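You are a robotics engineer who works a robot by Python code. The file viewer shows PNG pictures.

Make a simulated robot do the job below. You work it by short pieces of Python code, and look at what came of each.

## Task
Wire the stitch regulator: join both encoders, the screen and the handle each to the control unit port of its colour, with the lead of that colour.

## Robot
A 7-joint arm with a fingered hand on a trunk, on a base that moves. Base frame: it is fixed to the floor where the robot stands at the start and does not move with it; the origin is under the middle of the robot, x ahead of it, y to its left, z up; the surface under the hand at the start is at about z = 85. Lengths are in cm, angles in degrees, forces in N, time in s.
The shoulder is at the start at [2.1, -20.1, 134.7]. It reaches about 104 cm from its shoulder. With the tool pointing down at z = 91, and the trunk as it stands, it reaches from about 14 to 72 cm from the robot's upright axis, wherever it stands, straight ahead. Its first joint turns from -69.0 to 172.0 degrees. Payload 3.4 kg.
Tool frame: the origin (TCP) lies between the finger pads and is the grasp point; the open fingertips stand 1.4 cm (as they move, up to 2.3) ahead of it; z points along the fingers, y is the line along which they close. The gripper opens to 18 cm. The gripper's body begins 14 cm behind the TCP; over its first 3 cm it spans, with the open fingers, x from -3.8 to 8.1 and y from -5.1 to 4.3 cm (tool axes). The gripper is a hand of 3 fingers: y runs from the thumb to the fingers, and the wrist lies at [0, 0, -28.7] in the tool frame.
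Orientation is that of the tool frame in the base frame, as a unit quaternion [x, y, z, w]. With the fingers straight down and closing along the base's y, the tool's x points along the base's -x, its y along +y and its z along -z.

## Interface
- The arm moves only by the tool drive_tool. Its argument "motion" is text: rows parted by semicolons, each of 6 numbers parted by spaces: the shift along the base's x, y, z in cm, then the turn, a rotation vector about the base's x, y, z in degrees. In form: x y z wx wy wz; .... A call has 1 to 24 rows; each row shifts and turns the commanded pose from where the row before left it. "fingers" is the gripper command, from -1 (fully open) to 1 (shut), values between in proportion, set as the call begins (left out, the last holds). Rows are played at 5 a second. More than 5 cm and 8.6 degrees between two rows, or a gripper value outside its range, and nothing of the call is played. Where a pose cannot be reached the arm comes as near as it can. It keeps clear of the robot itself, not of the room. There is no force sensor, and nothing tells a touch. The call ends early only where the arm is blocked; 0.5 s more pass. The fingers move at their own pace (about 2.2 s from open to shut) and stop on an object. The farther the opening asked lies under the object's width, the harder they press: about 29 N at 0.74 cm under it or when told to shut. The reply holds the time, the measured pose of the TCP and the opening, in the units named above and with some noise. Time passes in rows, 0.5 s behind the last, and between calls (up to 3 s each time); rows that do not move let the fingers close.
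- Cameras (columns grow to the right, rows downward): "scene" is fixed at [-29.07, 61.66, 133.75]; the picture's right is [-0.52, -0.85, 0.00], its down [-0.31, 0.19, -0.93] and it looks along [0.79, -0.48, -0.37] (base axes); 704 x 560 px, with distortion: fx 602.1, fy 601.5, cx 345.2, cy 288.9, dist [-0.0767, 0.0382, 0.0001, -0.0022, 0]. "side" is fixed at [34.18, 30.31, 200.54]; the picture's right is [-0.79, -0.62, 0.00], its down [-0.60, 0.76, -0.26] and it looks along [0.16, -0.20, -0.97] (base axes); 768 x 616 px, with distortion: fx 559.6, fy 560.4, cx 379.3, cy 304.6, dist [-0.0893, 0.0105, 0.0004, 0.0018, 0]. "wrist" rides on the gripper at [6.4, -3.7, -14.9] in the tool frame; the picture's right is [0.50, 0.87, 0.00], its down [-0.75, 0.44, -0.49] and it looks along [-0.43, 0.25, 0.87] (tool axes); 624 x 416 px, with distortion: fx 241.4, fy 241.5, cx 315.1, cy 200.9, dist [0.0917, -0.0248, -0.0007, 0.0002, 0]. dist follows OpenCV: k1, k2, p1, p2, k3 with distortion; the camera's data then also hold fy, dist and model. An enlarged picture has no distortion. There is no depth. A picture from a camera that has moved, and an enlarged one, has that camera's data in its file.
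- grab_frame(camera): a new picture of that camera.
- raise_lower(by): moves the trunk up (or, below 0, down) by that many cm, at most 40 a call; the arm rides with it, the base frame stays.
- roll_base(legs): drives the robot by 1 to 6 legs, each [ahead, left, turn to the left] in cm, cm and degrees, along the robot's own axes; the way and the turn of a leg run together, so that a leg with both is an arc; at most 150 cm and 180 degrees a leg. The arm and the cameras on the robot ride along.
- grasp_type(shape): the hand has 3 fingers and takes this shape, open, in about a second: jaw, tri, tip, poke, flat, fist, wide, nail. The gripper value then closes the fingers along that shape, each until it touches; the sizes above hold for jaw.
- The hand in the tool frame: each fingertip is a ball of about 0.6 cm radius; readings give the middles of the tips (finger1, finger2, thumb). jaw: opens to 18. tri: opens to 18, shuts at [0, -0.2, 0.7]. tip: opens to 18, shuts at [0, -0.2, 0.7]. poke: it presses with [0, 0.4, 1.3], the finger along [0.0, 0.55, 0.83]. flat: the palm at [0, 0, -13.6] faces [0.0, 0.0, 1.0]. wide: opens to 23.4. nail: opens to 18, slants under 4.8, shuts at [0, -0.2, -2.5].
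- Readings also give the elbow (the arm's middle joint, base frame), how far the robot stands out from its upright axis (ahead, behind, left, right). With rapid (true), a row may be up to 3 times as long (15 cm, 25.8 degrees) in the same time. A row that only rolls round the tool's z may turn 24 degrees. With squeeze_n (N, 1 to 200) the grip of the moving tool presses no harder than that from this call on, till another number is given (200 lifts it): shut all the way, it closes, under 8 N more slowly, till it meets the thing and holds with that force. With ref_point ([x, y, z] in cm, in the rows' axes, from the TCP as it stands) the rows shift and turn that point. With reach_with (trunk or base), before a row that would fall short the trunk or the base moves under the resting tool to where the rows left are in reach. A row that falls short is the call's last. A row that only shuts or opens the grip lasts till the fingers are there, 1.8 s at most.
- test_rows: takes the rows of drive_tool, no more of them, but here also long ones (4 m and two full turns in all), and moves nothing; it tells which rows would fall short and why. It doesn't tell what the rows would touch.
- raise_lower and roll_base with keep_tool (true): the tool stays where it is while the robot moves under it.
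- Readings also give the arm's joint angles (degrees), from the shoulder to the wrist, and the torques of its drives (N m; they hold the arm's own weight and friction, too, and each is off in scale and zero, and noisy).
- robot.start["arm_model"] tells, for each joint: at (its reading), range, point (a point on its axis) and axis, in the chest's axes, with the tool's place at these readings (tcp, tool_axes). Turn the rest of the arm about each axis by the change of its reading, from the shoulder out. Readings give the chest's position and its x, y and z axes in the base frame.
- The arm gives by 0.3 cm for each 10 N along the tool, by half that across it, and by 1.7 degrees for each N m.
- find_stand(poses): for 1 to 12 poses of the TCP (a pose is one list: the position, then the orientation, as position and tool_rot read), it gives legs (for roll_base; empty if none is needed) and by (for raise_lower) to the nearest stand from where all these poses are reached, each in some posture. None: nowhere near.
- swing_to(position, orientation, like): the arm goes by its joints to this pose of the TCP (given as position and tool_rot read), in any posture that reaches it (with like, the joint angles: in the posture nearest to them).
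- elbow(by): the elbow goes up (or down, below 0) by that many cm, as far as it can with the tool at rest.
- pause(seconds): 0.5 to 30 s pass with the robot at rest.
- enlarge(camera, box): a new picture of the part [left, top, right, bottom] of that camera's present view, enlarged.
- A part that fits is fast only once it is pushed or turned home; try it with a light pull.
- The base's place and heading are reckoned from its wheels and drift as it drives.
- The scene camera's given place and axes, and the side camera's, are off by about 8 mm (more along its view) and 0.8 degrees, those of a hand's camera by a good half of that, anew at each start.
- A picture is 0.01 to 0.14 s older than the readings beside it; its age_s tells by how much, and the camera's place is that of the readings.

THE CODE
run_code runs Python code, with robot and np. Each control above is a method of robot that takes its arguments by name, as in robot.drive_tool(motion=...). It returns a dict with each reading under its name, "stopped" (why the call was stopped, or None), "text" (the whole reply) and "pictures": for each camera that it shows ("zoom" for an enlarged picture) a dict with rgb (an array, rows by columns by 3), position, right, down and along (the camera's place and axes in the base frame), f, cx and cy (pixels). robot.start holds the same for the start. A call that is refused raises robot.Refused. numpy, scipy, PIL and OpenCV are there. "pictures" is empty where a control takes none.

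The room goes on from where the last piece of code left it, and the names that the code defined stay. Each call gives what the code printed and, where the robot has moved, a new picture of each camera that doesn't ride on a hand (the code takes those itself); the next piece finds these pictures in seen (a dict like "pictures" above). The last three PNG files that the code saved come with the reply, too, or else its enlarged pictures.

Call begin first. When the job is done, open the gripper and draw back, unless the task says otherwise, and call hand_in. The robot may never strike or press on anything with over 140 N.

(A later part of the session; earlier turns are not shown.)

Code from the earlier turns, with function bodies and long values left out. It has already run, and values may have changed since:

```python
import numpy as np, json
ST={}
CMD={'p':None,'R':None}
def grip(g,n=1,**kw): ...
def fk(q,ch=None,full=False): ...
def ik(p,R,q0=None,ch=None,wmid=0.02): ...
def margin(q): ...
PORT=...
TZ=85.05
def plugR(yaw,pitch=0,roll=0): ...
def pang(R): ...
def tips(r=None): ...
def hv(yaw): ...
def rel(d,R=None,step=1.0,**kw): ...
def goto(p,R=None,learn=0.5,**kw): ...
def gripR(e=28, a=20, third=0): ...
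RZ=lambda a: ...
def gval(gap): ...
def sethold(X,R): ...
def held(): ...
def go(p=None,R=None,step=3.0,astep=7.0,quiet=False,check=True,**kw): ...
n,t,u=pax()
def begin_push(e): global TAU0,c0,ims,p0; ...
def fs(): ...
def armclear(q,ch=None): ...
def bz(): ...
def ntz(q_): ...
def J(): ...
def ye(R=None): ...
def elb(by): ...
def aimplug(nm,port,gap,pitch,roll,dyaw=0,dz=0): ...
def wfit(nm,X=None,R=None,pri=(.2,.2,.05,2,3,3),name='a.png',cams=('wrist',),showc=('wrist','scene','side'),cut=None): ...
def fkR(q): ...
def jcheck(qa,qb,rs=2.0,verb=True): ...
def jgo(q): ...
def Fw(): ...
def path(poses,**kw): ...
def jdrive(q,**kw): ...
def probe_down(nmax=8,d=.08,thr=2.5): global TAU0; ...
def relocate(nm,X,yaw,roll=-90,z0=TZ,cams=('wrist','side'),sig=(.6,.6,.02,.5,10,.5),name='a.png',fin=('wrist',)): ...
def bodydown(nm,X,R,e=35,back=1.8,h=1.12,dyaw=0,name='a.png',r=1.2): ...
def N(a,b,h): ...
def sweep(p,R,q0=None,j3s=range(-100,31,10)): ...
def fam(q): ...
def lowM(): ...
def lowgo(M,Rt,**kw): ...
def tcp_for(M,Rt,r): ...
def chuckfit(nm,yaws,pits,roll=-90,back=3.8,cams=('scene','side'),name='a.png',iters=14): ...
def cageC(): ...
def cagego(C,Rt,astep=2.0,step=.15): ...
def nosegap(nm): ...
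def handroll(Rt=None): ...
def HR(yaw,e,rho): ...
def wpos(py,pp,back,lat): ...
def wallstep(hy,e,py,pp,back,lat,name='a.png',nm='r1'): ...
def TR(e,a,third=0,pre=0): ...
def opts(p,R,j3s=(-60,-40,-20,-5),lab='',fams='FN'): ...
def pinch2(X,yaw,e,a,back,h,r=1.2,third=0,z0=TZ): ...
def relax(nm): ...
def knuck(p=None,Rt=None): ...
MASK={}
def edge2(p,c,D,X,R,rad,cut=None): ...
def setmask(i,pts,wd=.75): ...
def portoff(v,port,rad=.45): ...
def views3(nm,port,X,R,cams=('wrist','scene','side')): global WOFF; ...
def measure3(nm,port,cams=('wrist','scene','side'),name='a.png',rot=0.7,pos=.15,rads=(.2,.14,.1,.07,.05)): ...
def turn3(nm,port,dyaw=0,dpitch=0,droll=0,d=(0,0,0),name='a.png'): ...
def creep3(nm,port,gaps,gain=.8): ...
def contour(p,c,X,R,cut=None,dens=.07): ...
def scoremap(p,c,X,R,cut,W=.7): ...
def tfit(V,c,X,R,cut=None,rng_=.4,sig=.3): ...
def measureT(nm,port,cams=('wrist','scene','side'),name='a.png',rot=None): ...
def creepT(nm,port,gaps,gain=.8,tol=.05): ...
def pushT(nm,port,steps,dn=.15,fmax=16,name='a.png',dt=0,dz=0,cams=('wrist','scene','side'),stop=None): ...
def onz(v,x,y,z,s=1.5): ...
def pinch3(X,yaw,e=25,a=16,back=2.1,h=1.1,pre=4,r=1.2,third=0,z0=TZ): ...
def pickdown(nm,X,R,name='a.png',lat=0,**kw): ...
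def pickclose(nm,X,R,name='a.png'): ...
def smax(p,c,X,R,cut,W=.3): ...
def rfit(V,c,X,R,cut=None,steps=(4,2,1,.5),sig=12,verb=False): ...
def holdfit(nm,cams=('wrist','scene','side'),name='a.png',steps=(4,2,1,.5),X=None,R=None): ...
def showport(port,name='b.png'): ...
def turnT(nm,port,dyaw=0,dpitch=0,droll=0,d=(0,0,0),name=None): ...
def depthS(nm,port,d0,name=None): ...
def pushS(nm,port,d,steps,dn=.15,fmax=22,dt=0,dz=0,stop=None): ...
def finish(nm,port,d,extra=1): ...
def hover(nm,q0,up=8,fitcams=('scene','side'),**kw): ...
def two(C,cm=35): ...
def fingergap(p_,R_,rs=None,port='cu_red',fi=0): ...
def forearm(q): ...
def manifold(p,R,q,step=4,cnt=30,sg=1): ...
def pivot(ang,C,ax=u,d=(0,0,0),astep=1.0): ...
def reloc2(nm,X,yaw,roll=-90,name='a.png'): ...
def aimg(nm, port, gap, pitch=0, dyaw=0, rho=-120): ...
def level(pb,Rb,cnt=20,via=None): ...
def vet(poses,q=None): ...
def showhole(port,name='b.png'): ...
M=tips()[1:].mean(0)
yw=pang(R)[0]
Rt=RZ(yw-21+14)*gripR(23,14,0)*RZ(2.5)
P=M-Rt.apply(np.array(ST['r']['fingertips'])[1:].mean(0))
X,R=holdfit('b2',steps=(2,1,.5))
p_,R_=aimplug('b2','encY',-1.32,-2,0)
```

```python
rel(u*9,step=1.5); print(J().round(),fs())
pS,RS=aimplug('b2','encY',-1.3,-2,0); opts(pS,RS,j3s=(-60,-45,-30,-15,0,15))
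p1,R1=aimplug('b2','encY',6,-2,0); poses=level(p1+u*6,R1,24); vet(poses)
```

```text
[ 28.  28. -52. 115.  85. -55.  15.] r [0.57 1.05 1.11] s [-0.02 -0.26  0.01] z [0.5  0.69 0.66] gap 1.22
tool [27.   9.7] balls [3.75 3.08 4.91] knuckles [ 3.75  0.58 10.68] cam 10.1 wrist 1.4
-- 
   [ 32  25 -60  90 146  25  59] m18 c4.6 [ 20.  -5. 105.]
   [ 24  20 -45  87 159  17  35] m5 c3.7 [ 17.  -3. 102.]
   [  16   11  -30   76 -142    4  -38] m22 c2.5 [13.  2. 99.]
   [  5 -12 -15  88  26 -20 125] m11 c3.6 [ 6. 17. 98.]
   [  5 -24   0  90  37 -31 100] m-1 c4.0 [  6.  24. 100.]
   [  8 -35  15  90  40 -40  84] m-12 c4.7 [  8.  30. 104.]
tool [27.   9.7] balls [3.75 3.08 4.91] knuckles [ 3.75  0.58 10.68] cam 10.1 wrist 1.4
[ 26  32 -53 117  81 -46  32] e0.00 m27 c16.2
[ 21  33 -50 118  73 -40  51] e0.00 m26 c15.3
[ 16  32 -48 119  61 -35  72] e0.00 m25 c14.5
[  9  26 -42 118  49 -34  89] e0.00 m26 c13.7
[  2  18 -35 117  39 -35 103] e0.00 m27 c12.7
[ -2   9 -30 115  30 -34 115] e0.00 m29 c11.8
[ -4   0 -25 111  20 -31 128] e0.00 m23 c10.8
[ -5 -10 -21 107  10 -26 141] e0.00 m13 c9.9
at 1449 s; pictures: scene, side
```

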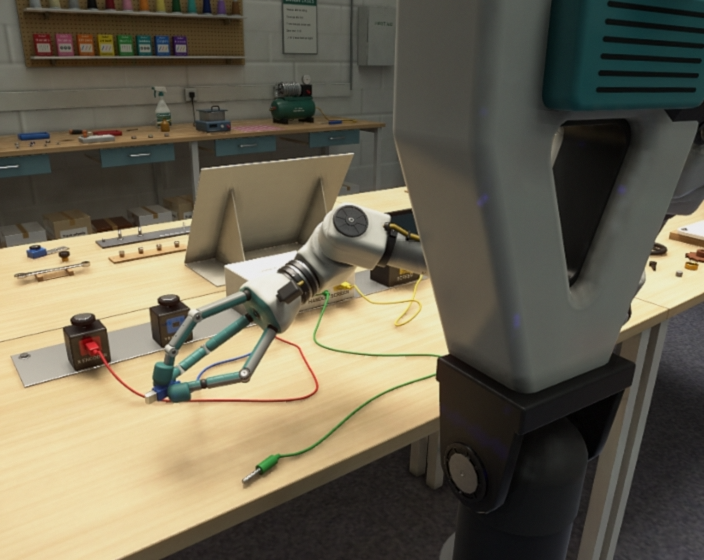

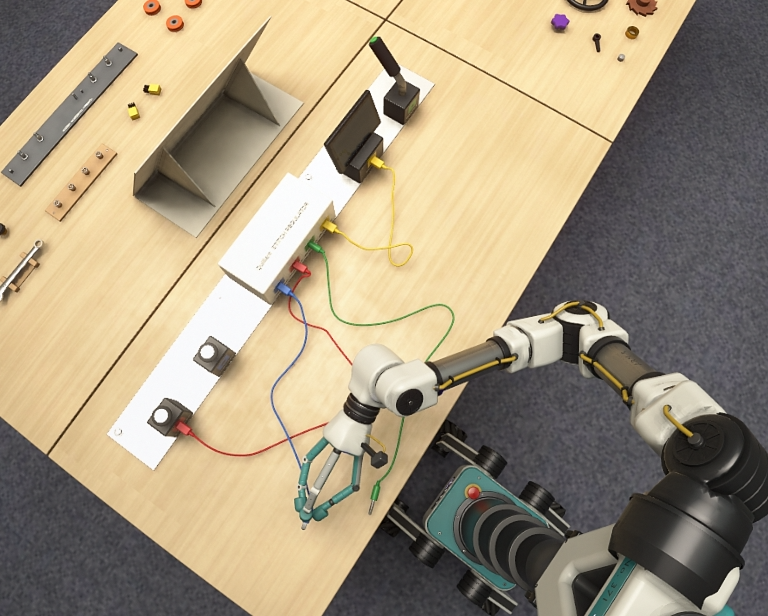

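```python
q1=np.array([22,18,-52,110,88,-28,48.]); q2=np.array([22,18,-54,110,102,28,48.]); qc,e=ik(p1+u*6,R1,[30,28,-60,105,140,35,60],wmid=0); print(qc.round())
for a,b in ((J(),q1),(q1,q2),(q2,qc)): jcheck(a,b)
for q in (J(),q1,(q1+q2)/2,q2,qc):
    p,Rr=fkR(q); print(ntz(p),pang(Rr*ST['hR']).round(),ye(Rr),round(np.linalg.norm(p-PORT['cu_blue']+n*3.7)))
```

```text
[ 41.  35. -75. 110. 150.  44.  65.]
to [ 43.  56. 105.] [81.9 -1.9] dev 0.9 sink 0.0 hand clear 9.9 arm clear 12.9 nmax 47.8
to [ 60.  42. 113.] [ 31.  -22.8] dev 3.6 sink 0.0 hand clear 12.3 arm clear 12.1 nmax 63.1
to [60. 34. 96.] [27.   9.7] dev 2.0 sink 0.0 hand clear 6.3 arm clear 10.8 nmax 63.6
[-31.2   43.15   2.51] [110.  -2. -95.] [99.6 23.3] 44
[-24.76  51.53  10.18] [ 77.  25. -56.] [81.9 -1.9] 49
[-16.13  46.79  17.01] [ 48.  38. -41.] [ 59.2 -17.1] 44
[-9.4  37.05 19.07] [ 12.  39. -19.] [ 31.  -22.8] 36
[-9.57 28.93  1.28] [ 5. -2.  0.] [27.   9.7] 21
at 1449 s; pictures: none, as the robot has not moved
```

```python
q1=np.array([20,33,-50,112,90,-26,60.]); q2=np.array([20,28,-54,110,102,28,58.]); qc,e=ik(p1+u*6,R1,[30,28,-60,105,140,35,60],wmid=0)
for a,b in ((J(),q1),(q1,q2),(q2,qc)): jcheck(a,b)
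for q in (J(),(J()+q1)/2,q1,(q1+q2)/2,q2,(q2+qc)/2,qc):
    p,Rr=fkR(q); print(ntz(p),pang(Rr*ST['hR']).round(),ye(Rr),round(np.linalg.norm(p-PORT['cu_blue']+n*3.7)))
```

```text
to [47. 43. 97.] [74.8  8.1] dev 1.0 sink 0.0 hand clear 5.5 arm clear 10.1 nmax 50.4
to [ 61.  35. 106.] [ 29.9 -16.3] dev 3.3 sink 0.0 hand clear 5.5 arm clear 8.2 nmax 63.5
to [60. 34. 96.] [27.   9.7] dev 1.5 sink 0.0 hand clear 6.3 arm clear 8.2 nmax 63.9
[-31.2   43.15   2.51] [110.  -2. -95.] [99.6 23.3] 44
[-26.81  41.86   2.79] [ 89.   8. -72.] [87.7 14.7] 40
[-22.13  38.36   2.41] [ 66.  13. -46.] [74.8  8.1] 34
[-14.51  36.25   9.11] [ 42.  28. -35.] [54.6 -8. ] 31
[-9.07 29.16 12.05] [ 11.  32. -19.] [ 29.9 -16.3] 26
[-8.59 30.45  7.91] [ 8. 17. -6.] [29.  -5.8] 24
[-9.57 28.93  1.28] [ 5. -2.  0.] [27.   9.7] 21
at 1449 s; pictures: none, as the robot has not moved
```

```python
jdrive(q1); print(fs()); qa=J(); q2=np.r_[qa[:4]+[0,-5,-4,-2],102,28,qa[6]-(102-qa[4])+10]; d=jcheck(qa,q2); print(q2.round())
```

```text
[ 13.  26. -40. 112.  83. -35.  61.] [46.9 42.5 96.7] [74.5  8.1] err [ 0.05 -0.06 -0.04] c 10.4
r [0.57 1.16 1.11] s [-0.02 -0.38  0.01] z [0.5  0.66 0.66] gap 1.22
to [ 62.  32. 108.] [ 20.6 -17.8] dev 4.9 sink 0.0 hand clear 5.8 arm clear 8.8 nmax 64.4
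[ 13.  21. -44. 110. 102.  28.  51.]
at 1453 s; pictures: scene, side
```

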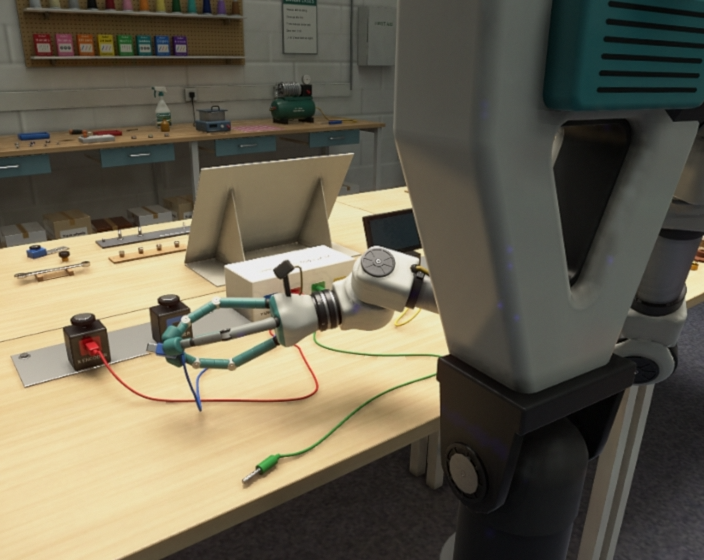

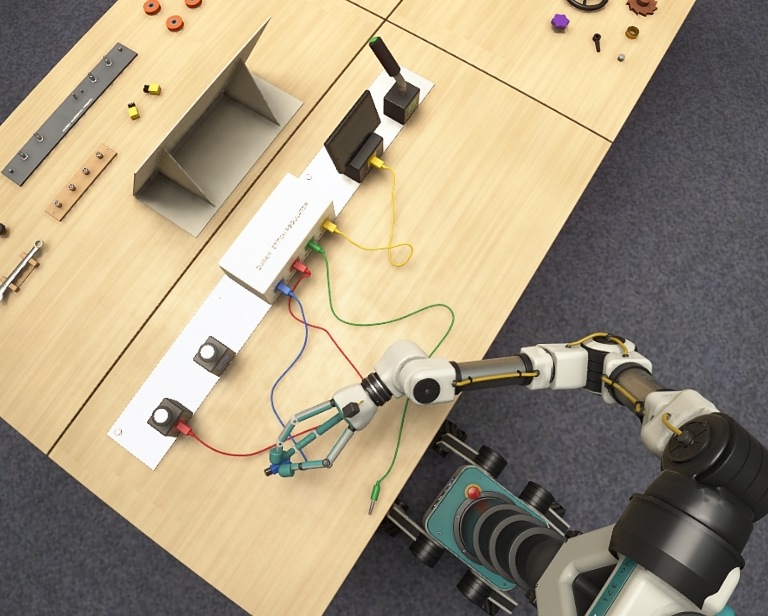

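```python
jdrive(q2); print(fs()); qc,e=ik(p1+u*6,R1,[30,28,-60,105,140,35,60],wmid=0); d=jcheck(J(),qc)
```

```text
[ -3.  -6. -20. 110.  71.  -3.  60.] [ 61.9  32.2 107.7] [ 20.3 -18.1] err [0.1  0.1  0.09] c 8.7
r [0.57 1.12 1.11] s [-0.02 -0.29  0.01] z [0.5  0.72 0.66] gap 1.22
to [60. 34. 96.] [27.   9.7] dev 12.4 sink 0.0 hand clear 6.3 arm clear 8.7 nmax 64.7
at 1456 s; pictures: scene, side
```

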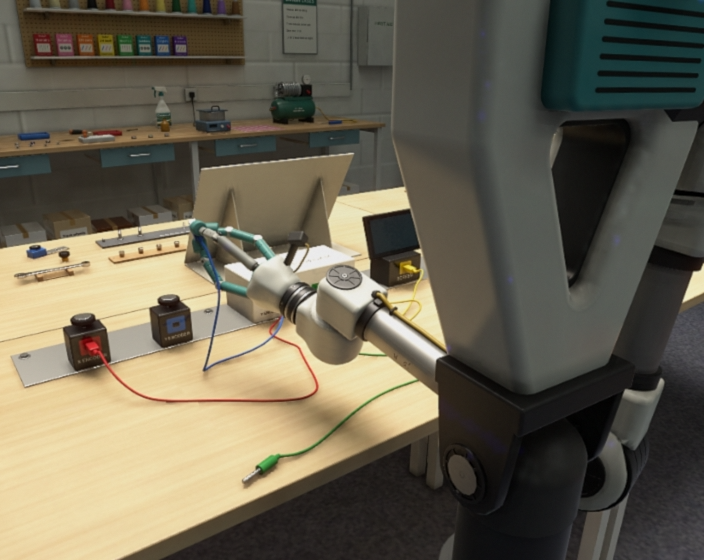

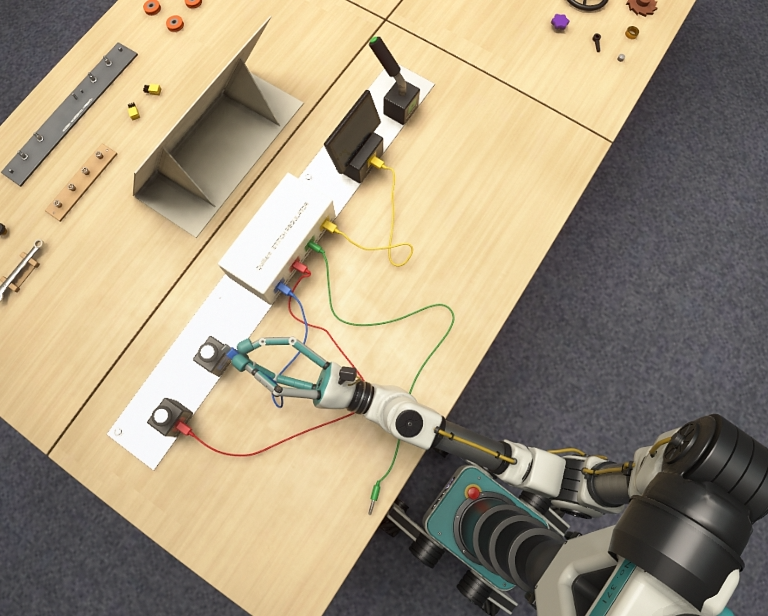

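```python
print(ST['r']['elbow'])
for q in manifold(ST['p'],ST['R'],J(),step=5,cnt=30)[::3]: print('  ',q.round().astype(int),'m%.0f c%.1f fore %.1f'%(margin(q),armclear(q),forearm(q)),np.round(fk(q,None,full=True)[2][3]))
elb(6); print(fs())
```

```text
[0.87, 12.49, 96.37]
   [ -3  -5 -19 110  71  -3  60] m18 c8.6 fore 13.1 [ 1. 13. 96.]
   [ -4  -9 -15 110  79  -8  51] m14 c8.8 fore 13.2 [ 0. 15. 97.]
   [ -5 -16  -8 110  80 -17  45] m7 c8.8 fore 13.5 [-0. 19. 98.]
   [ -6 -24  -2 110  79 -27  41] m-1 c8.7 fore 13.7 [ -0.  24. 100.]
   [ -5 -33   6 110  76 -36  37] m-10 c8.7 fore 13.7 [  0.  29. 102.]
   [ -3 -40  14 110  74 -45  34] m-17 c8.6 fore 13.7 [  1.  33. 105.]
   [  1 -47  22 110  71 -53  31] m-24 c8.5 fore 13.7 [  3.  36. 108.]
   [  6 -53  32 110  68 -60  28] m-30 c8.4 fore 13.7 [  5.  38. 111.]
   [ 13 -58  43 110  65 -66  25] m-35 c8.3 fore 13.7 [  7.  40. 113.]
   [ 21 -61  53 109  63 -71  23] m-38 c8.3 fore 13.7 [  9.  41. 116.]
elbow [0.79, 12.63, 96.49] [ -3.  -6. -20. 110.  70.  -3.  60.] c 8.7 None tcp moved [0.1  0.09 0.09]
r [0.57 1.12 1.11] s [-0.02 -0.29  0.01] z [0.5  0.72 0.66] gap 1.22
at 1457 s; pictures: scene, side
```

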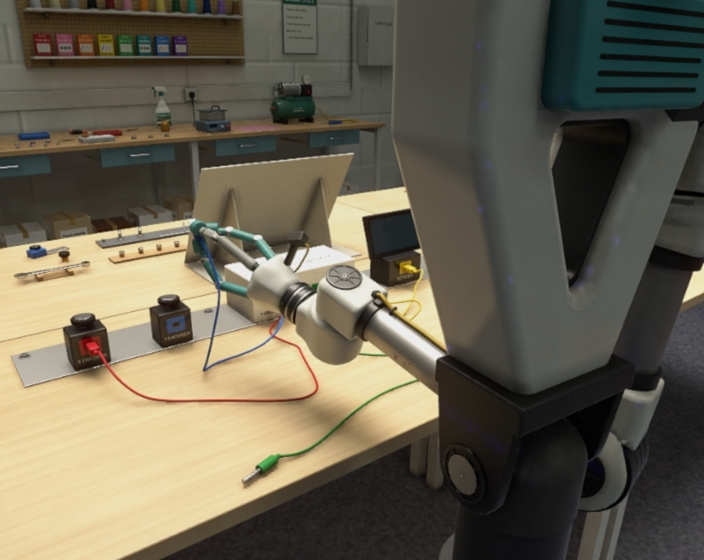

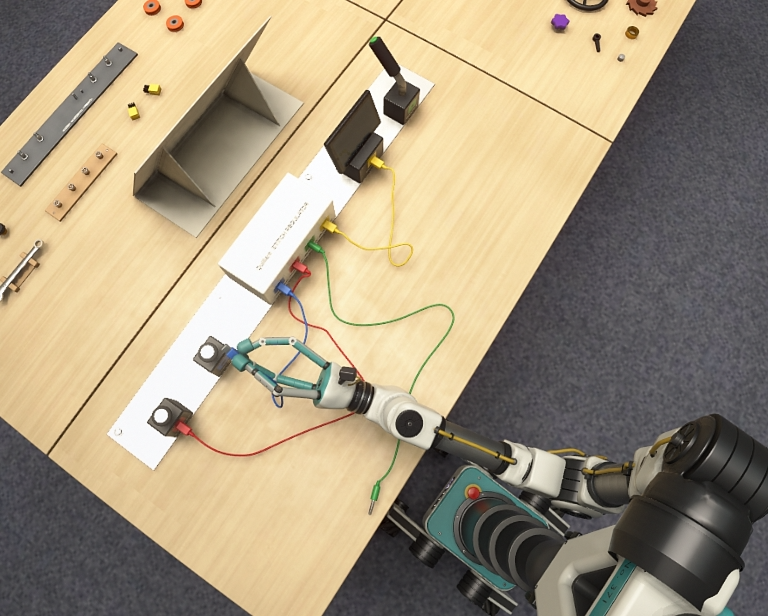

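```python
qa=J(); q3=np.r_[qa[:4]+[2,2,-3,0],82,26,qa[6]-(82-qa[4])]; d=jcheck(qa,q3); jdrive(q3); print(ST['r']['elbow'],fs())
```

```text
to [ 63.  22. 109.] [ -6.5 -19.9] dev 1.0 sink 0.0 hand clear 13.9 arm clear 8.7 nmax 65.3
[ -3. -11. -19. 109.  73.  20.  52.] [ 63.3  22.2 109.4] [ -6.5 -20.1] err [ 0.05 -0.11 -0.01] c 9.7
[0.95, 15.98, 96.98] r [0.51 1.12 1.11] s [ 0.05 -0.29  0.01] z [0.51 0.72 0.66] gap 1.22
at 1459 s; pictures: scene, side
```

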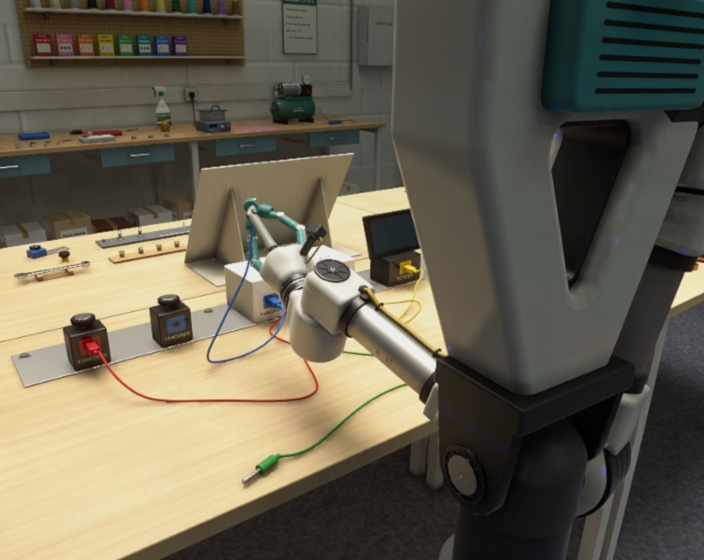

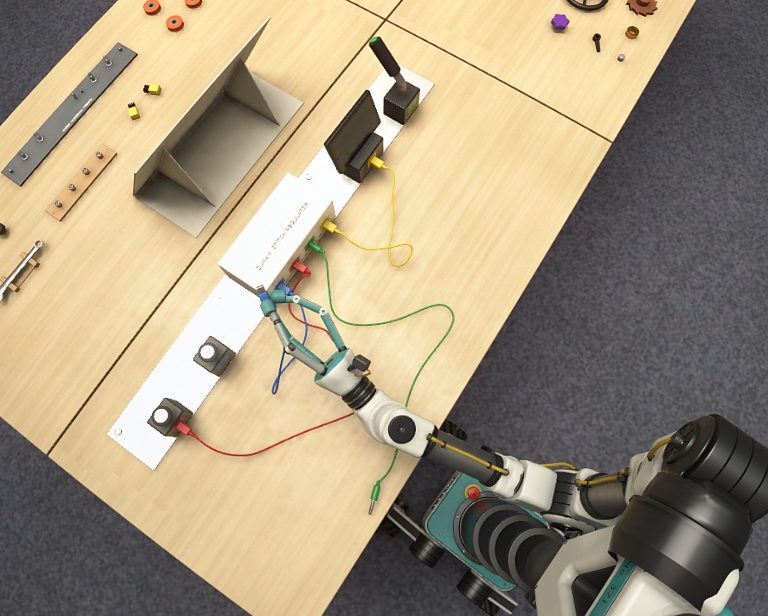

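```python
ms=manifold(ST['p'],ST['R'],J(),step=5,cnt=24,sg=1); ms2=manifold(ST['p'],ST['R'],J(),step=5,cnt=24,sg=-1)
ms=ms if ms[5][1]>ms2[5][1] else ms2
for q in ms[::3]: print('  ',q.round().astype(int),'m%.0f c%.1f'%(margin(q),armclear(q)),np.round(fk(q,None,full=True)[2][3]))
q=ms[8]; d=jcheck(J(),q)
try:
    if d[0]<4: jgo(q); print(ST['r']['elbow'],fs())
except robot.Refused as ex: print('refused',ex)
```

```text
[ -3 -11 -18 109  73  19  53] m12 c9.5 [ 1. 16. 97.]
   [ -1  -4 -23 110  82  26  49] m19 c9.5 [ 2. 12. 96.]
   [  3   4 -29 110  89  35  47] m27 c9.5 [ 4.  7. 96.]
   [  7  11 -36 110  94  44  48] m34 c9.5 [ 7.  3. 97.]
   [ 13  17 -44 110  99  52  49] m34 c9.5 [10. -1. 99.]
   [ 19  22 -52 110 103  61  51] m34 c9.5 [ 14.  -4. 101.]
   [ 26  26 -61 109 107  69  53] m35 c9.5 [ 17.  -6. 103.]
   [ 33  28 -70 109 111  76  55] m35 c9.5 [ 20.  -7. 106.]
to [ 63.  22. 109.] [ -6.5 -20.1] dev 1.1 sink 0.0 hand clear 15.6 arm clear 9.5 nmax 65.1
swing [np.float64(63.20730188292567), np.float64(22.22497373149791), np.float64(109.49218419034484)] [4.8, 6.5, -32.6, 109.9, 90.7, 38.9, 46.7] None
[5.43, 5.03, 96.78] r [0.51 1.12 1.11] s [ 0.05 -0.29  0.01] z [0.51 0.72 0.66] gap 1.22
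at 1461 s; pictures: scene, side
```

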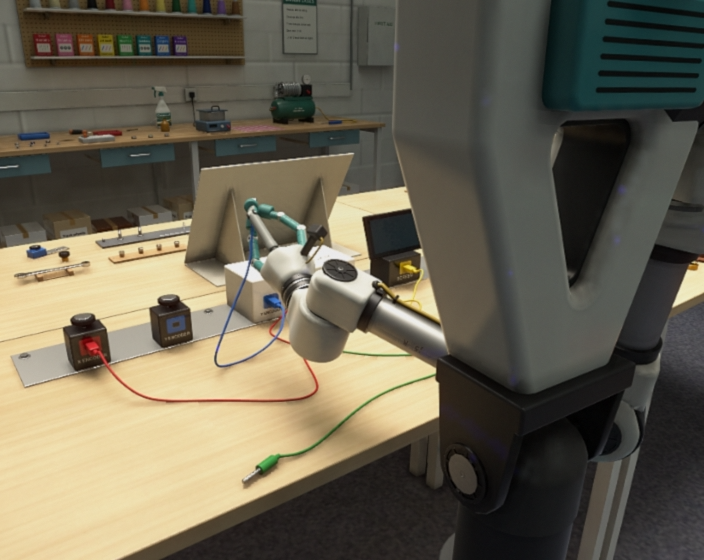

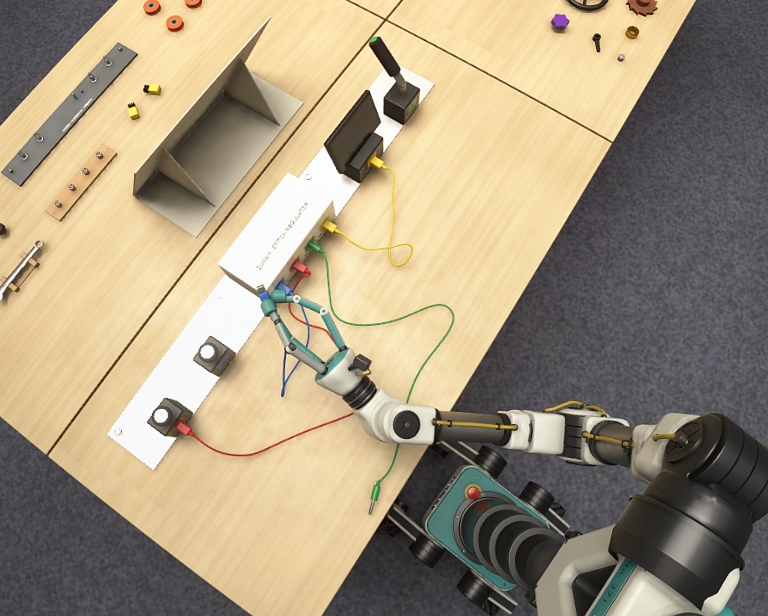

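```python
elb(9); print(fs())
p1,R1=aimplug('b2','encY',14,-2,0); pw=p1+t*9+u*6; poses=level(pw,R1,14); vet(poses); path(poses); print(fs())
```

```text
elbow [19.67, -7.48, 105.58] [ 33.  28. -70. 109. 110.  76.  54.] c 9.8 None tcp moved [ 0.17 -0.15 -0.21]
r [0.43 1.   1.13] s [-0.08 -0.41 -0.01] z [0.46 0.64 0.74] gap 1.11
tool [27.   9.7] balls [3.77 3.08 4.93] knuckles [ 3.76  0.58 10.69] cam 10.1 wrist 1.4
[ 15  21 -51 114 109  55  50] e0.00 m30 c9.8
[  9  20 -48 117 117  46  46] e0.00 m27 c9.9
[ 13  23 -54 118 128  47  46] e0.00 m26 c10.0
[ 22  25 -64 117 138  51  50] e0.00 m26 c10.2
[ 28  26 -71 116 145  52  52] e0.00 m19 c10.3
[ 33.  26. -76. 116. 145.  56.  56.] [51.5 42.5 95.4] [26.9  9.7] err [ 0.02 -0.1  -0.2 ] c 10.5
r [0.43 1.   1.13] s [-0.08 -0.41 -0.01] z [0.46 0.64 0.74] gap 1.11
at 1466 s; pictures: scene, side
```

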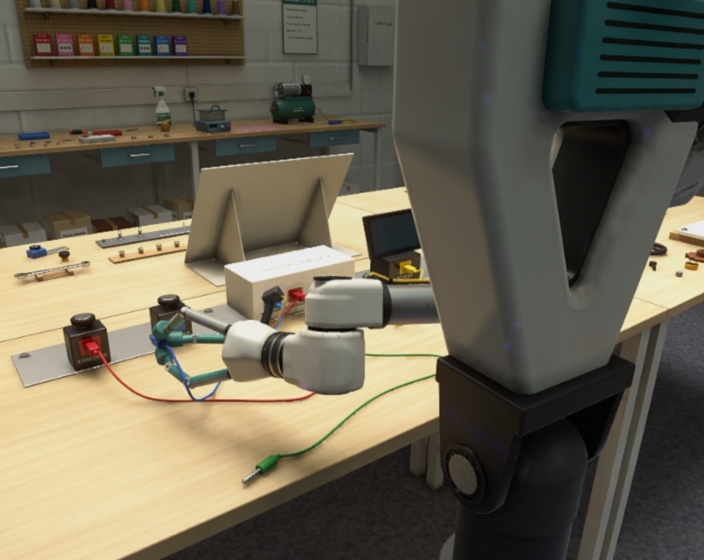

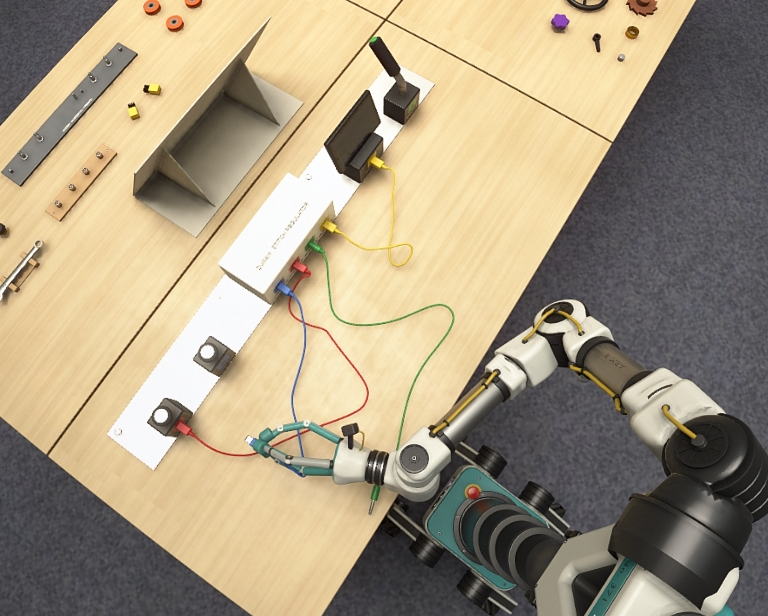

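```python
p_,R_=aimplug('b2','encY',6,-2,0); goto(p_+u*2.5,R_,step=1.5); p_,R_=aimplug('b2','encY',2.0,-2,0); goto(p_+u*1.0,R_,step=.8); print(J().round(),'c %.1f'%armclear(J()))
X,R=holdfit('b2',steps=(3,1.5,.7)); p_,R_=aimplug('b2','encY',-1.32,-2,0); print(handroll(R_),knuck(p_,R_),fs())
```

```text
tool [27.   9.7] balls [3.77 3.08 4.93] knuckles [ 3.76  0.58 10.69] cam 10.1 wrist 1.4
tool [27.   9.7] balls [3.77 3.08 4.93] knuckles [ 3.76  0.58 10.69] cam 10.1 wrist 1.4
[ 39.  29. -74.  97. 143.  37.  69.] c 5.9
score 59.2 -> 70.4 [-1.6  2.2  2.2] 110
front [-3.04 29.69  5.23] ypr [ 7.1 -4.3 -1.4] [(85, 90), (74, 77), (90, 100)] balls [[-1.86, -0.96, -0.13], [-2.05, -0.17, -1.13], [-1.77, -0.09, 0.93]] tool vs plug: toward W 19.7, toward T -5.2
tool [24.9  7.1] balls [3.87 3.18 5.04] knuckles [ 3.45  0.36 10.51] cam 9.4 wrist 0.2
-17.1 [ 3.46  0.38 10.51] r [0.43 1.   1.13] s [-0.08 -0.41 -0.01] z [0.46 0.64 0.74] gap 1.11
at 1470 s; pictures: scene, side, a.png
```

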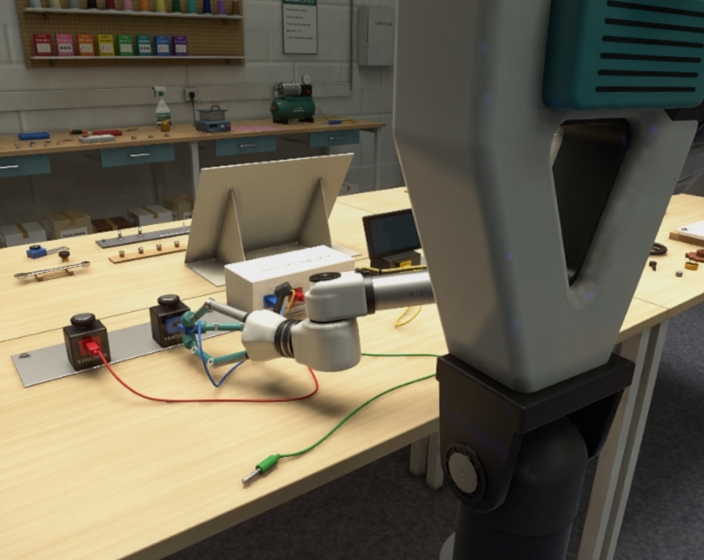

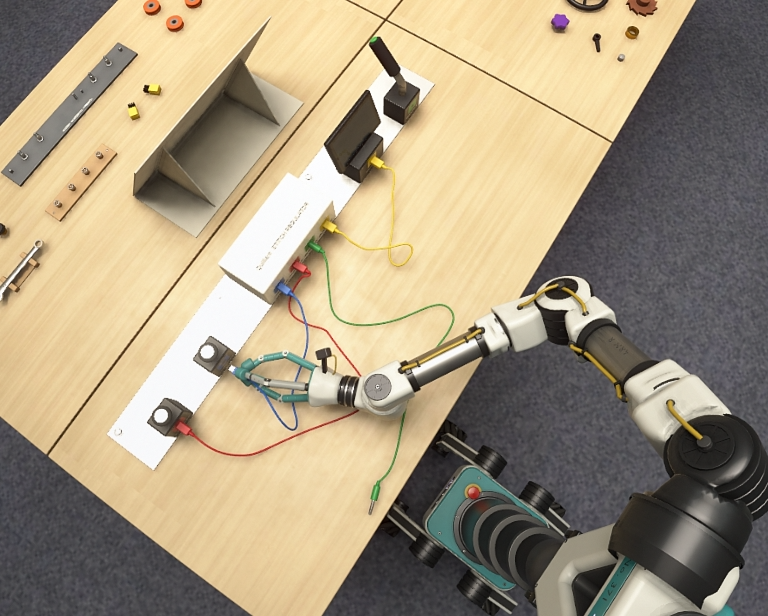

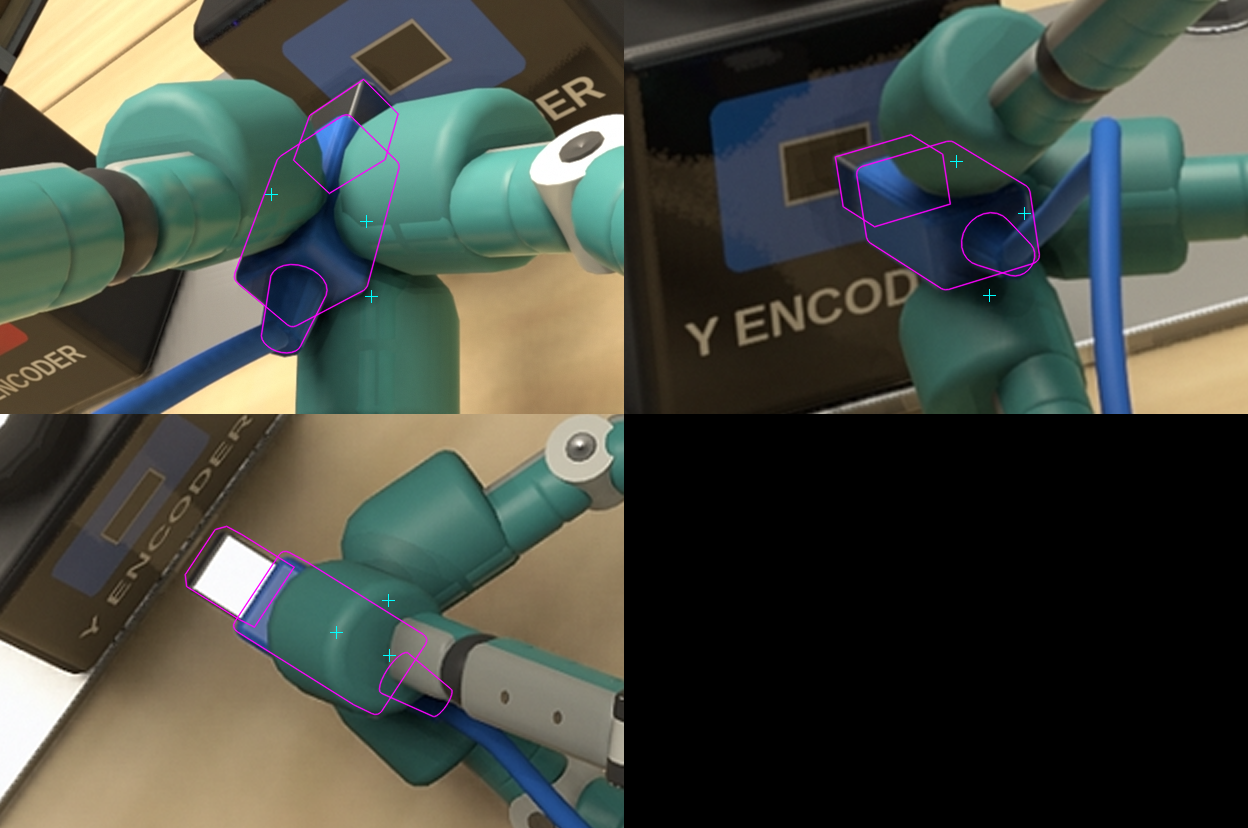

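```python
p_,R_=aimplug('b2','encY',1.0,-2.3,0); goto(p_,R_,step=.3,astep=1.5); print(J().round(),'c %.1f'%armclear(J()),knuck())
WOFF=np.zeros(3); MASK.clear(); X,R=holdfit('b2',steps=(2,1,.5),name=None); e=measureT('b2','encY'); showport('encY')
```

```text
tool [24.9  7.4] balls [3.88 3.2  5.05] knuckles [ 3.5   0.42 10.56] cam 9.5 wrist 0.3
[ 35.  27. -71.  94. 136.  37.  73.] c 4.1 [ 3.49  0.41 10.53]
score 70.2 -> 73.2 [-1.  0. -1.] 72
front [-2.38 29.76  4.5 ] ypr [ 3.9 -2.2 -1.2] [(89, 91), (76, 79), (93, 99)] balls [[-1.8, -1.05, -0.02], [-2.0, -0.25, -1.01], [-1.73, -0.2, 1.06]] tool vs plug: toward W 20.8, toward T -4.9
tip n,t,z [-1.12 -0.02 -0.08] | ypr [ 3.9 -2.2 -1.2] | r [0.44 1.08 1.13] | pinch [-1.81 -0.55 -0.04] [(90, 90), (79, 80), (93, 99)] W [-0.08 -0.03]
at 1471 s; pictures: scene, side, a.png, b.png
```

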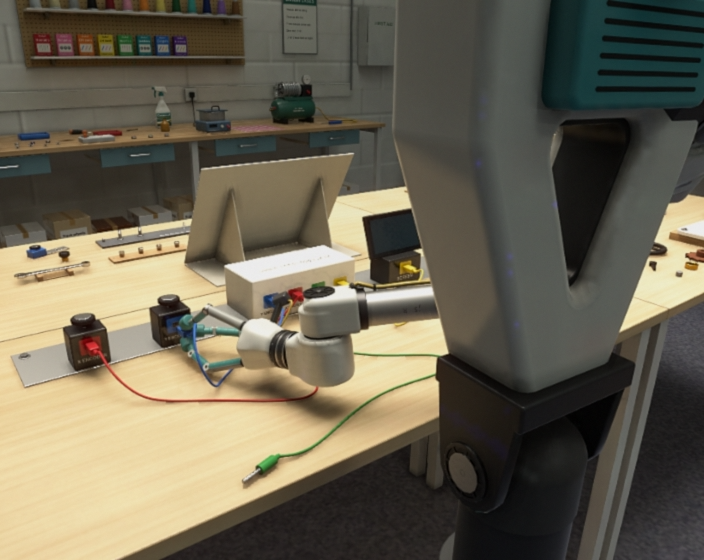

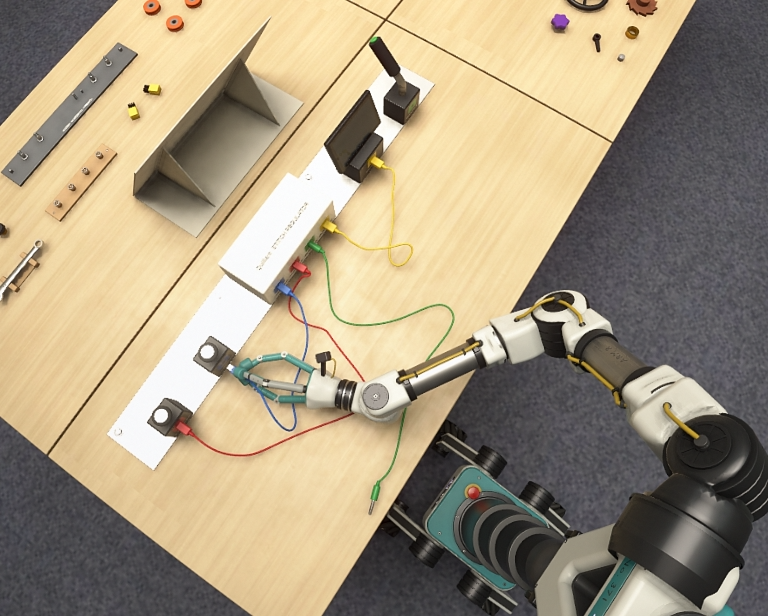

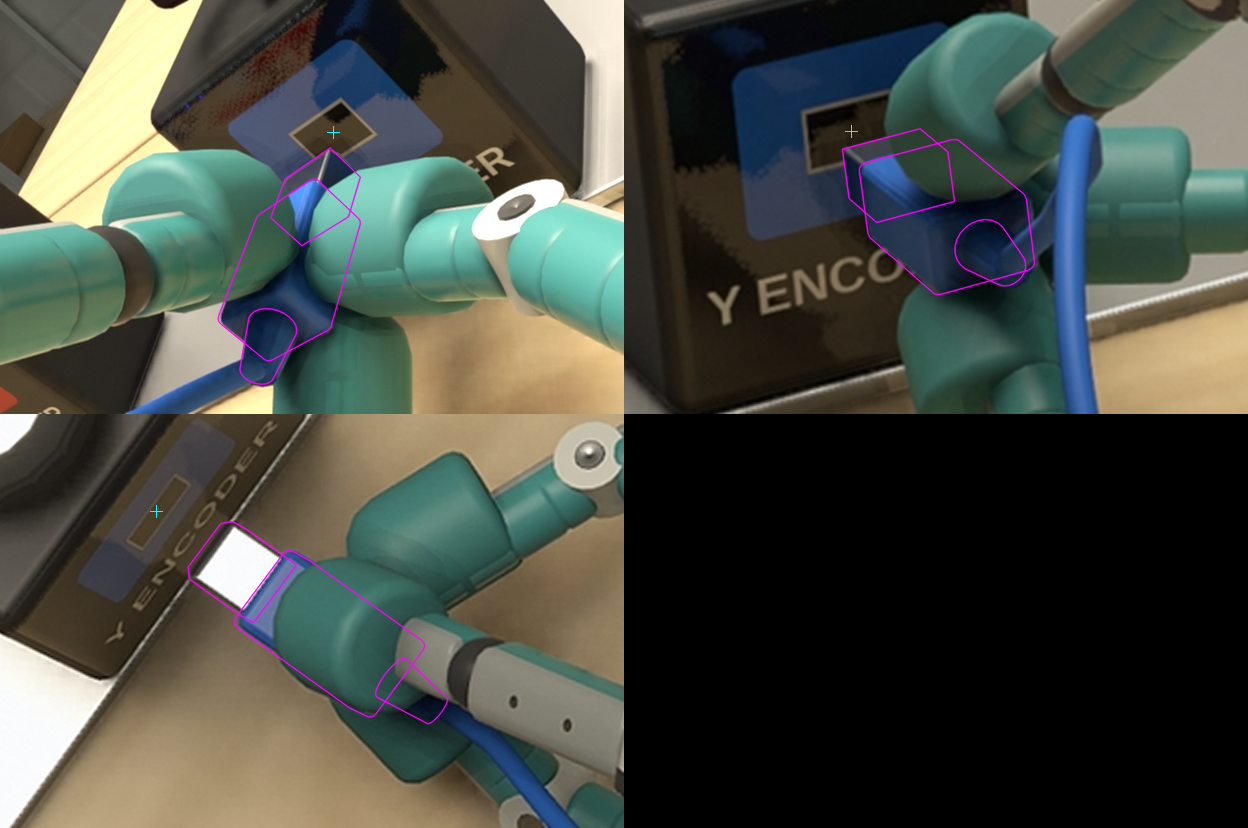

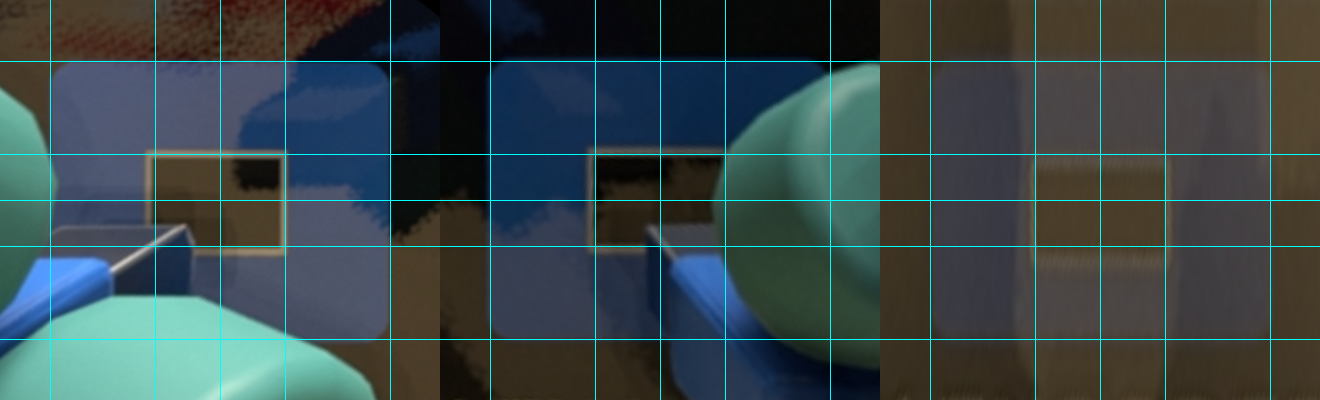

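```python
e=turnT('b2','encY',dyaw=.7,droll=.5,d=n*.35+u*.06)
e=creepT('b2','encY',[.4,.18]); begin_push(e); rel(-(t*e[1]+u*e[2])*.8,step=.1)
e=pushT('b2','encY',5,dn=.16,fmax=11,stop=.65); print(fs(),knuck())
```

```text
tip n,t,z [-0.65 -0.03  0.02] | ypr [ 4.4 -2.2 -1. ] | r [0.44 1.08 1.13] | pinch [-1.86 -0.47 -0.12] [(90, 91), (79, 80), (88, 100)] W [-0.21 -0.01]
    knuck [ 3.5   0.45 10.56] c 4.3 [ 36.  27. -71.  94. 136.  36.  73.]
tip n,t,z [-0.48  0.05  0.01] | ypr [ 4.4 -2.2 -1. ] | r [0.44 1.08 1.13] | pinch [-1.84 -0.4  -0.06] [(89, 91), (80, 84), (96, 100)] W [-0.2   0.04]
tip n,t,z [-0.23 -0.02 -0.02] | ypr [ 4.4 -2.2 -1. ] | r [0.44 1.08 1.13] | pinch [-1.76 -0.47 -0.06] [(90, 92), (84, 84), (96, 99)] W [-0.04 -0.02]
tip n,t,z [-0.14 -0.14  0.06] | ypr [ 4.4 -2.2 -1. ] | r [0.48 1.08 1.05] | pinch [-1.79 -0.47 -0.26] [(88, 88), (77, 78), (92, 99)] W [-0.27 -0.06]
      cmd [-0.07 -0.   -0.  ] moved [-0.12 -0.11 -0.06] F [-1.8 -2.   1. ]
tip n,t,z [-0.05 -0.09  0.02] | ypr [ 4.4 -2.2 -1. ] | r [0.47 1.08 1.05] | pinch [-1.83 -0.53 -0.17] [(90, 90), (77, 78), (87, 89)] W [-0.19 -0.04]
      cmd [ 0.09 -0.   -0.  ] moved [-0.05 -0.12 -0.03] F [-1.9 -1.6  1.5]
tip n,t,z [ 0.14 -0.07  0.09] | ypr [ 4.4 -2.2 -1. ] | r [0.47 1.08 1.05] | pinch [-1.93 -0.56 -0.17] [(89, 89), (75, 76), (87, 88)] W [-0.1  -0.01]
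      cmd [ 0.25 -0.   -0.  ] moved [ 0.04 -0.12  0.04] F [-3.2 -2.1  1.5]
tip n,t,z [ 0.32 -0.04  0.03] | ypr [ 4.4 -2.2 -1. ] | r [0.45 1.08 1.05] | pinch [-1.83 -0.54  0.13] [(67, 67), (61, 63), (77, 80)] W [-0.27 -0.03]
      cmd [ 0.41 -0.   -0.  ] moved [ 0.3  -0.09  0.28] F [-0.4 -0.8  1.7]
tip n,t,z [ 0.37 -0.06  0.04] | ypr [ 4.4 -2.2 -1. ] | r [0.44 1.1  1.05] | pinch [-1.89 -0.49 -0.07] [(67, 67), (63, 64), (79, 84)] W [-0.16 -0.04]
      cmd [ 0.57 -0.   -0.  ] moved [ 0.3  -0.06  0.07] F [ 1. -1.  1.]
r [0.44 1.03 1.05] s [-0.06 -0.4  -0.03] z [0.48 0.57 0.64] gap 1.10 [ 3.6   0.54 10.62]
at 1480 s; pictures: scene, side, a.png
```

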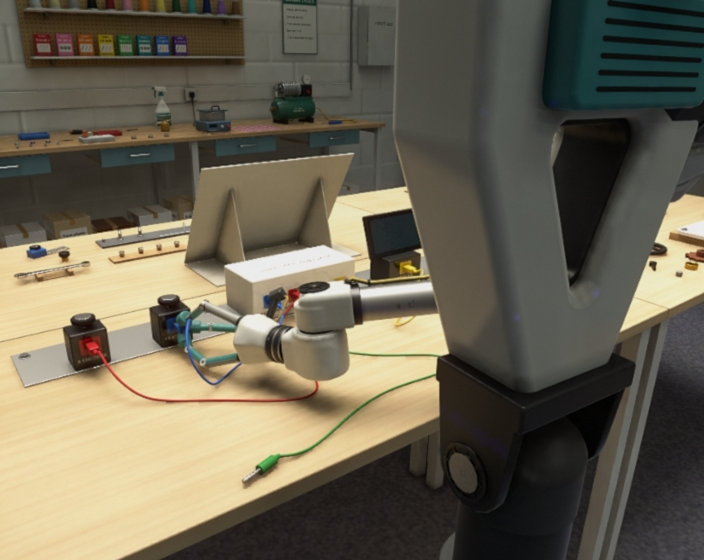

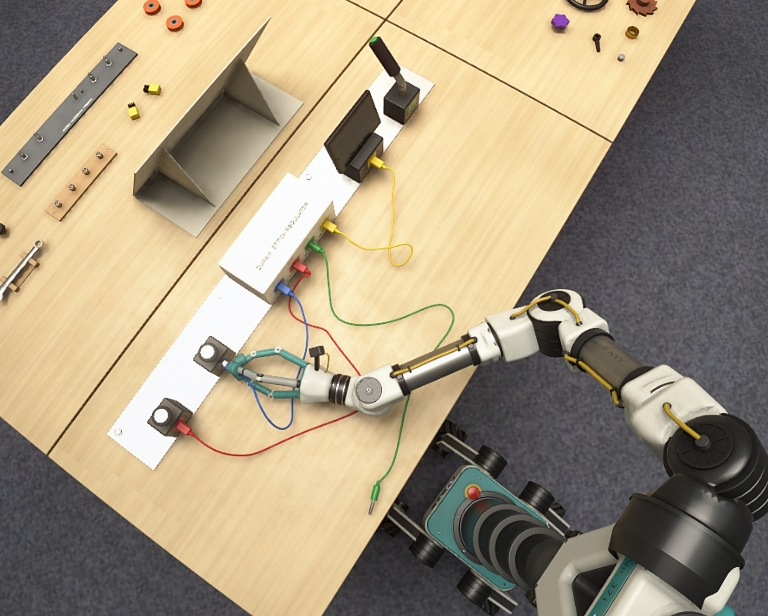

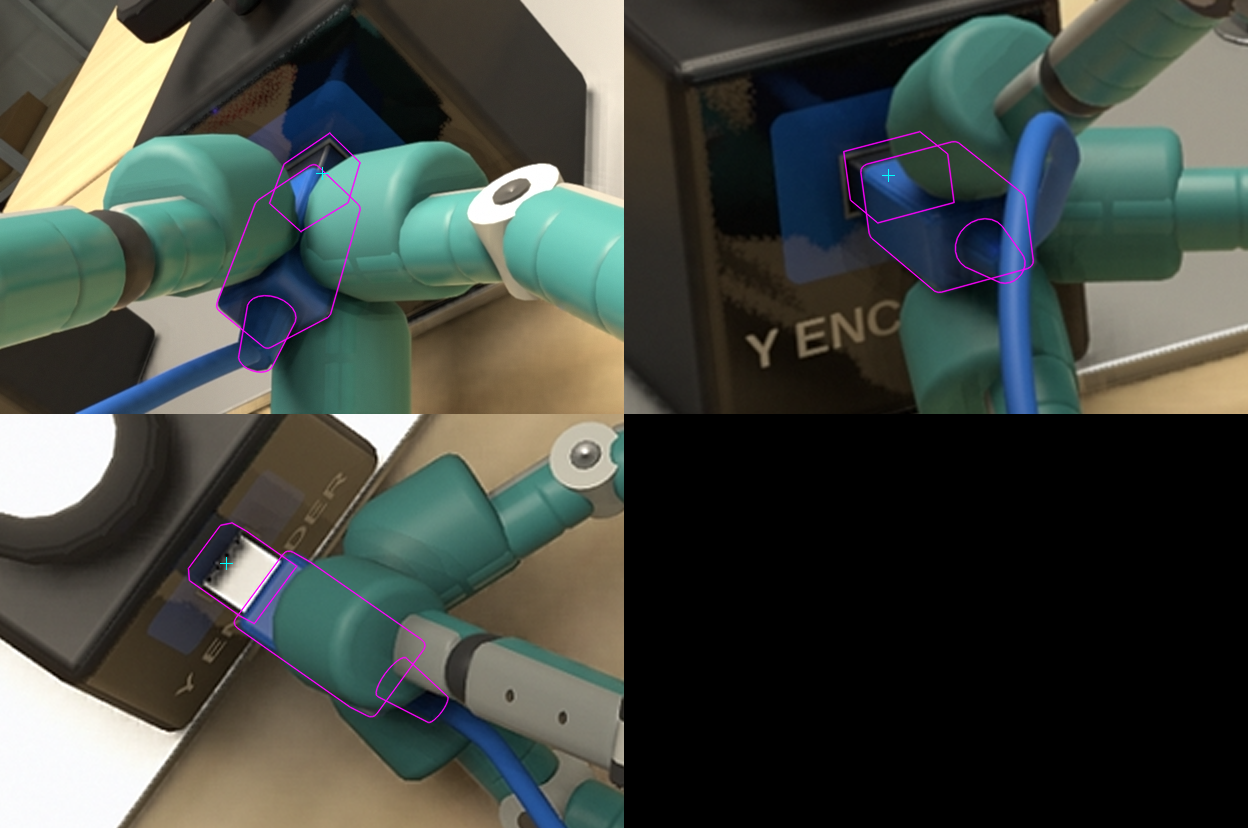

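```python
rel(t*.04,step=.1); e=pushT('b2','encY',4,dn=.16,fmax=11,stop=.72,name=None); d,dt_=depthS('b2','encY',e[0]); print(d,dt_)
d=pushS('b2','encY',d,6,dn=.15,fmax=18); print(bz())
```

```text
tip n,t,z [0.39 0.01 0.05] | ypr [ 4.3 -2.4 -1. ] | r [0.42 1.1  1.05] | pinch [-1.6  -0.52 -0.14] [(65, 65), (59, 61), (75, 76)] W [-0.18 -0.03]
      cmd [ 0.73  0.04 -0.  ] moved [ 0.61 -0.04  0.04] F [ 3.  -0.1  1.4]
tip n,t,z [ 0.49 -0.02  0.01] | ypr [ 4.5 -2.4 -0.4] | r [0.42 1.01 1.05] | pinch [-1.66 -0.53 -0.03] [(64, 65), (62, 63), (81, 83)] W [-0.04 -0.04]
      cmd [ 0.89  0.04 -0.  ] moved [ 0.64 -0.05  0.09] F [4.3 0.1 0.9]
tip n,t,z [ 0.66 -0.   -0.02] | ypr [ 4.5 -2.4 -0.5] | r [0.42 1.01 1.  ] | pinch [-1.81 -0.54 -0.09] [(65, 67), (63, 64), (79, 80)] W [-0.2   0.03]
      cmd [ 1.05  0.04 -0.  ] moved [ 0.67 -0.01  0.01] F [3.6 0.1 1.4]
tip n,t,z [ 0.72 -0.07 -0.02] | ypr [ 4.5 -2.4 -0.5] | r [0.42 1.01 1.07] | pinch [-1.86 -0.44 -0.11] [(66, 67), (59, 60), (76, 77)] W [-0.15  0.03]
      cmd [ 1.21  0.04 -0.  ] moved [ 0.69 -0.03 -0.02] F [ 5.2 -0.1  0.6]
0.72 0.02
depth 0.82 0.02 cmd [ 1.36  0.04 -0.  ] moved [ 0.9  -0.13 -0.13] F [ 8.2  1.3 -0.3] r [0.42 0.92 1.06] s [ 0.05 -0.43  0.  ] z [0.46 0.59 0.61] gap 1.12
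depth 0.84 0.05 cmd [ 1.51  0.04 -0.  ] moved [ 0.92 -0.1  -0.09] F [7.1 0.6 2.6] r [0.42 0.98 1.06] s [ 0.05 -0.3   0.  ] z [0.46 0.57 0.61] gap 1.11
depth 0.88 0.05 cmd [ 1.66  0.04 -0.  ] moved [ 1.04  0.02 -0.02] F [12.5  2.9 -0.1] r [0.42 0.98 1.06] s [ 0.05 -0.3   0.  ] z [0.46 0.57 0.61] gap 1.11
at [67.217 35.035 89.732] err [-0.656 -0.054 -0.025] [ 0.191  0.293 -0.151] gap 1.11
depth 0.9 0.02 cmd [ 1.81  0.04 -0.  ] moved [ 1.09 -0.02 -0.03] F [11.6  0.4  0.5] r [0.42 0.98 1.06] s [ 0.05 -0.3   0.  ] z [0.46 0.57 0.61] gap 1.11
at [67.377 34.925 89.712] err [-0.646 -0.177 -0.045] [ 0.191  0.293 -0.151] gap 1.12
depth 0.94 0.02 cmd [ 1.96  0.04 -0.  ] moved [ 1.24 -0.14 -0.05] F [16.   4.1 -1.6] r [0.42 0.98 1.06] s [ 0.05 -0.3   0.  ] z [0.46 0.57 0.61] gap 1.12
at [67.477 35.035 89.672] err [-0.695 -0.08  -0.085] [ 0.072  0.078 -0.188] gap 1.12
depth 1.24 0.07 cmd [ 2.11  0.04 -0.  ] moved [ 1.35 -0.04 -0.09] F [8.4 1.3 1.7] r [0.42 0.98 1.06] s [ 0.05 -0.3   0.  ] z [0.46 0.57 0.61] gap 1.12
balls n,t,z [[-1.7, 28.8, -4.88], [-1.98, 29.61, -5.66], [-1.66, 29.56, -3.75]]
at 1488 s; pictures: scene, side, a.png
```

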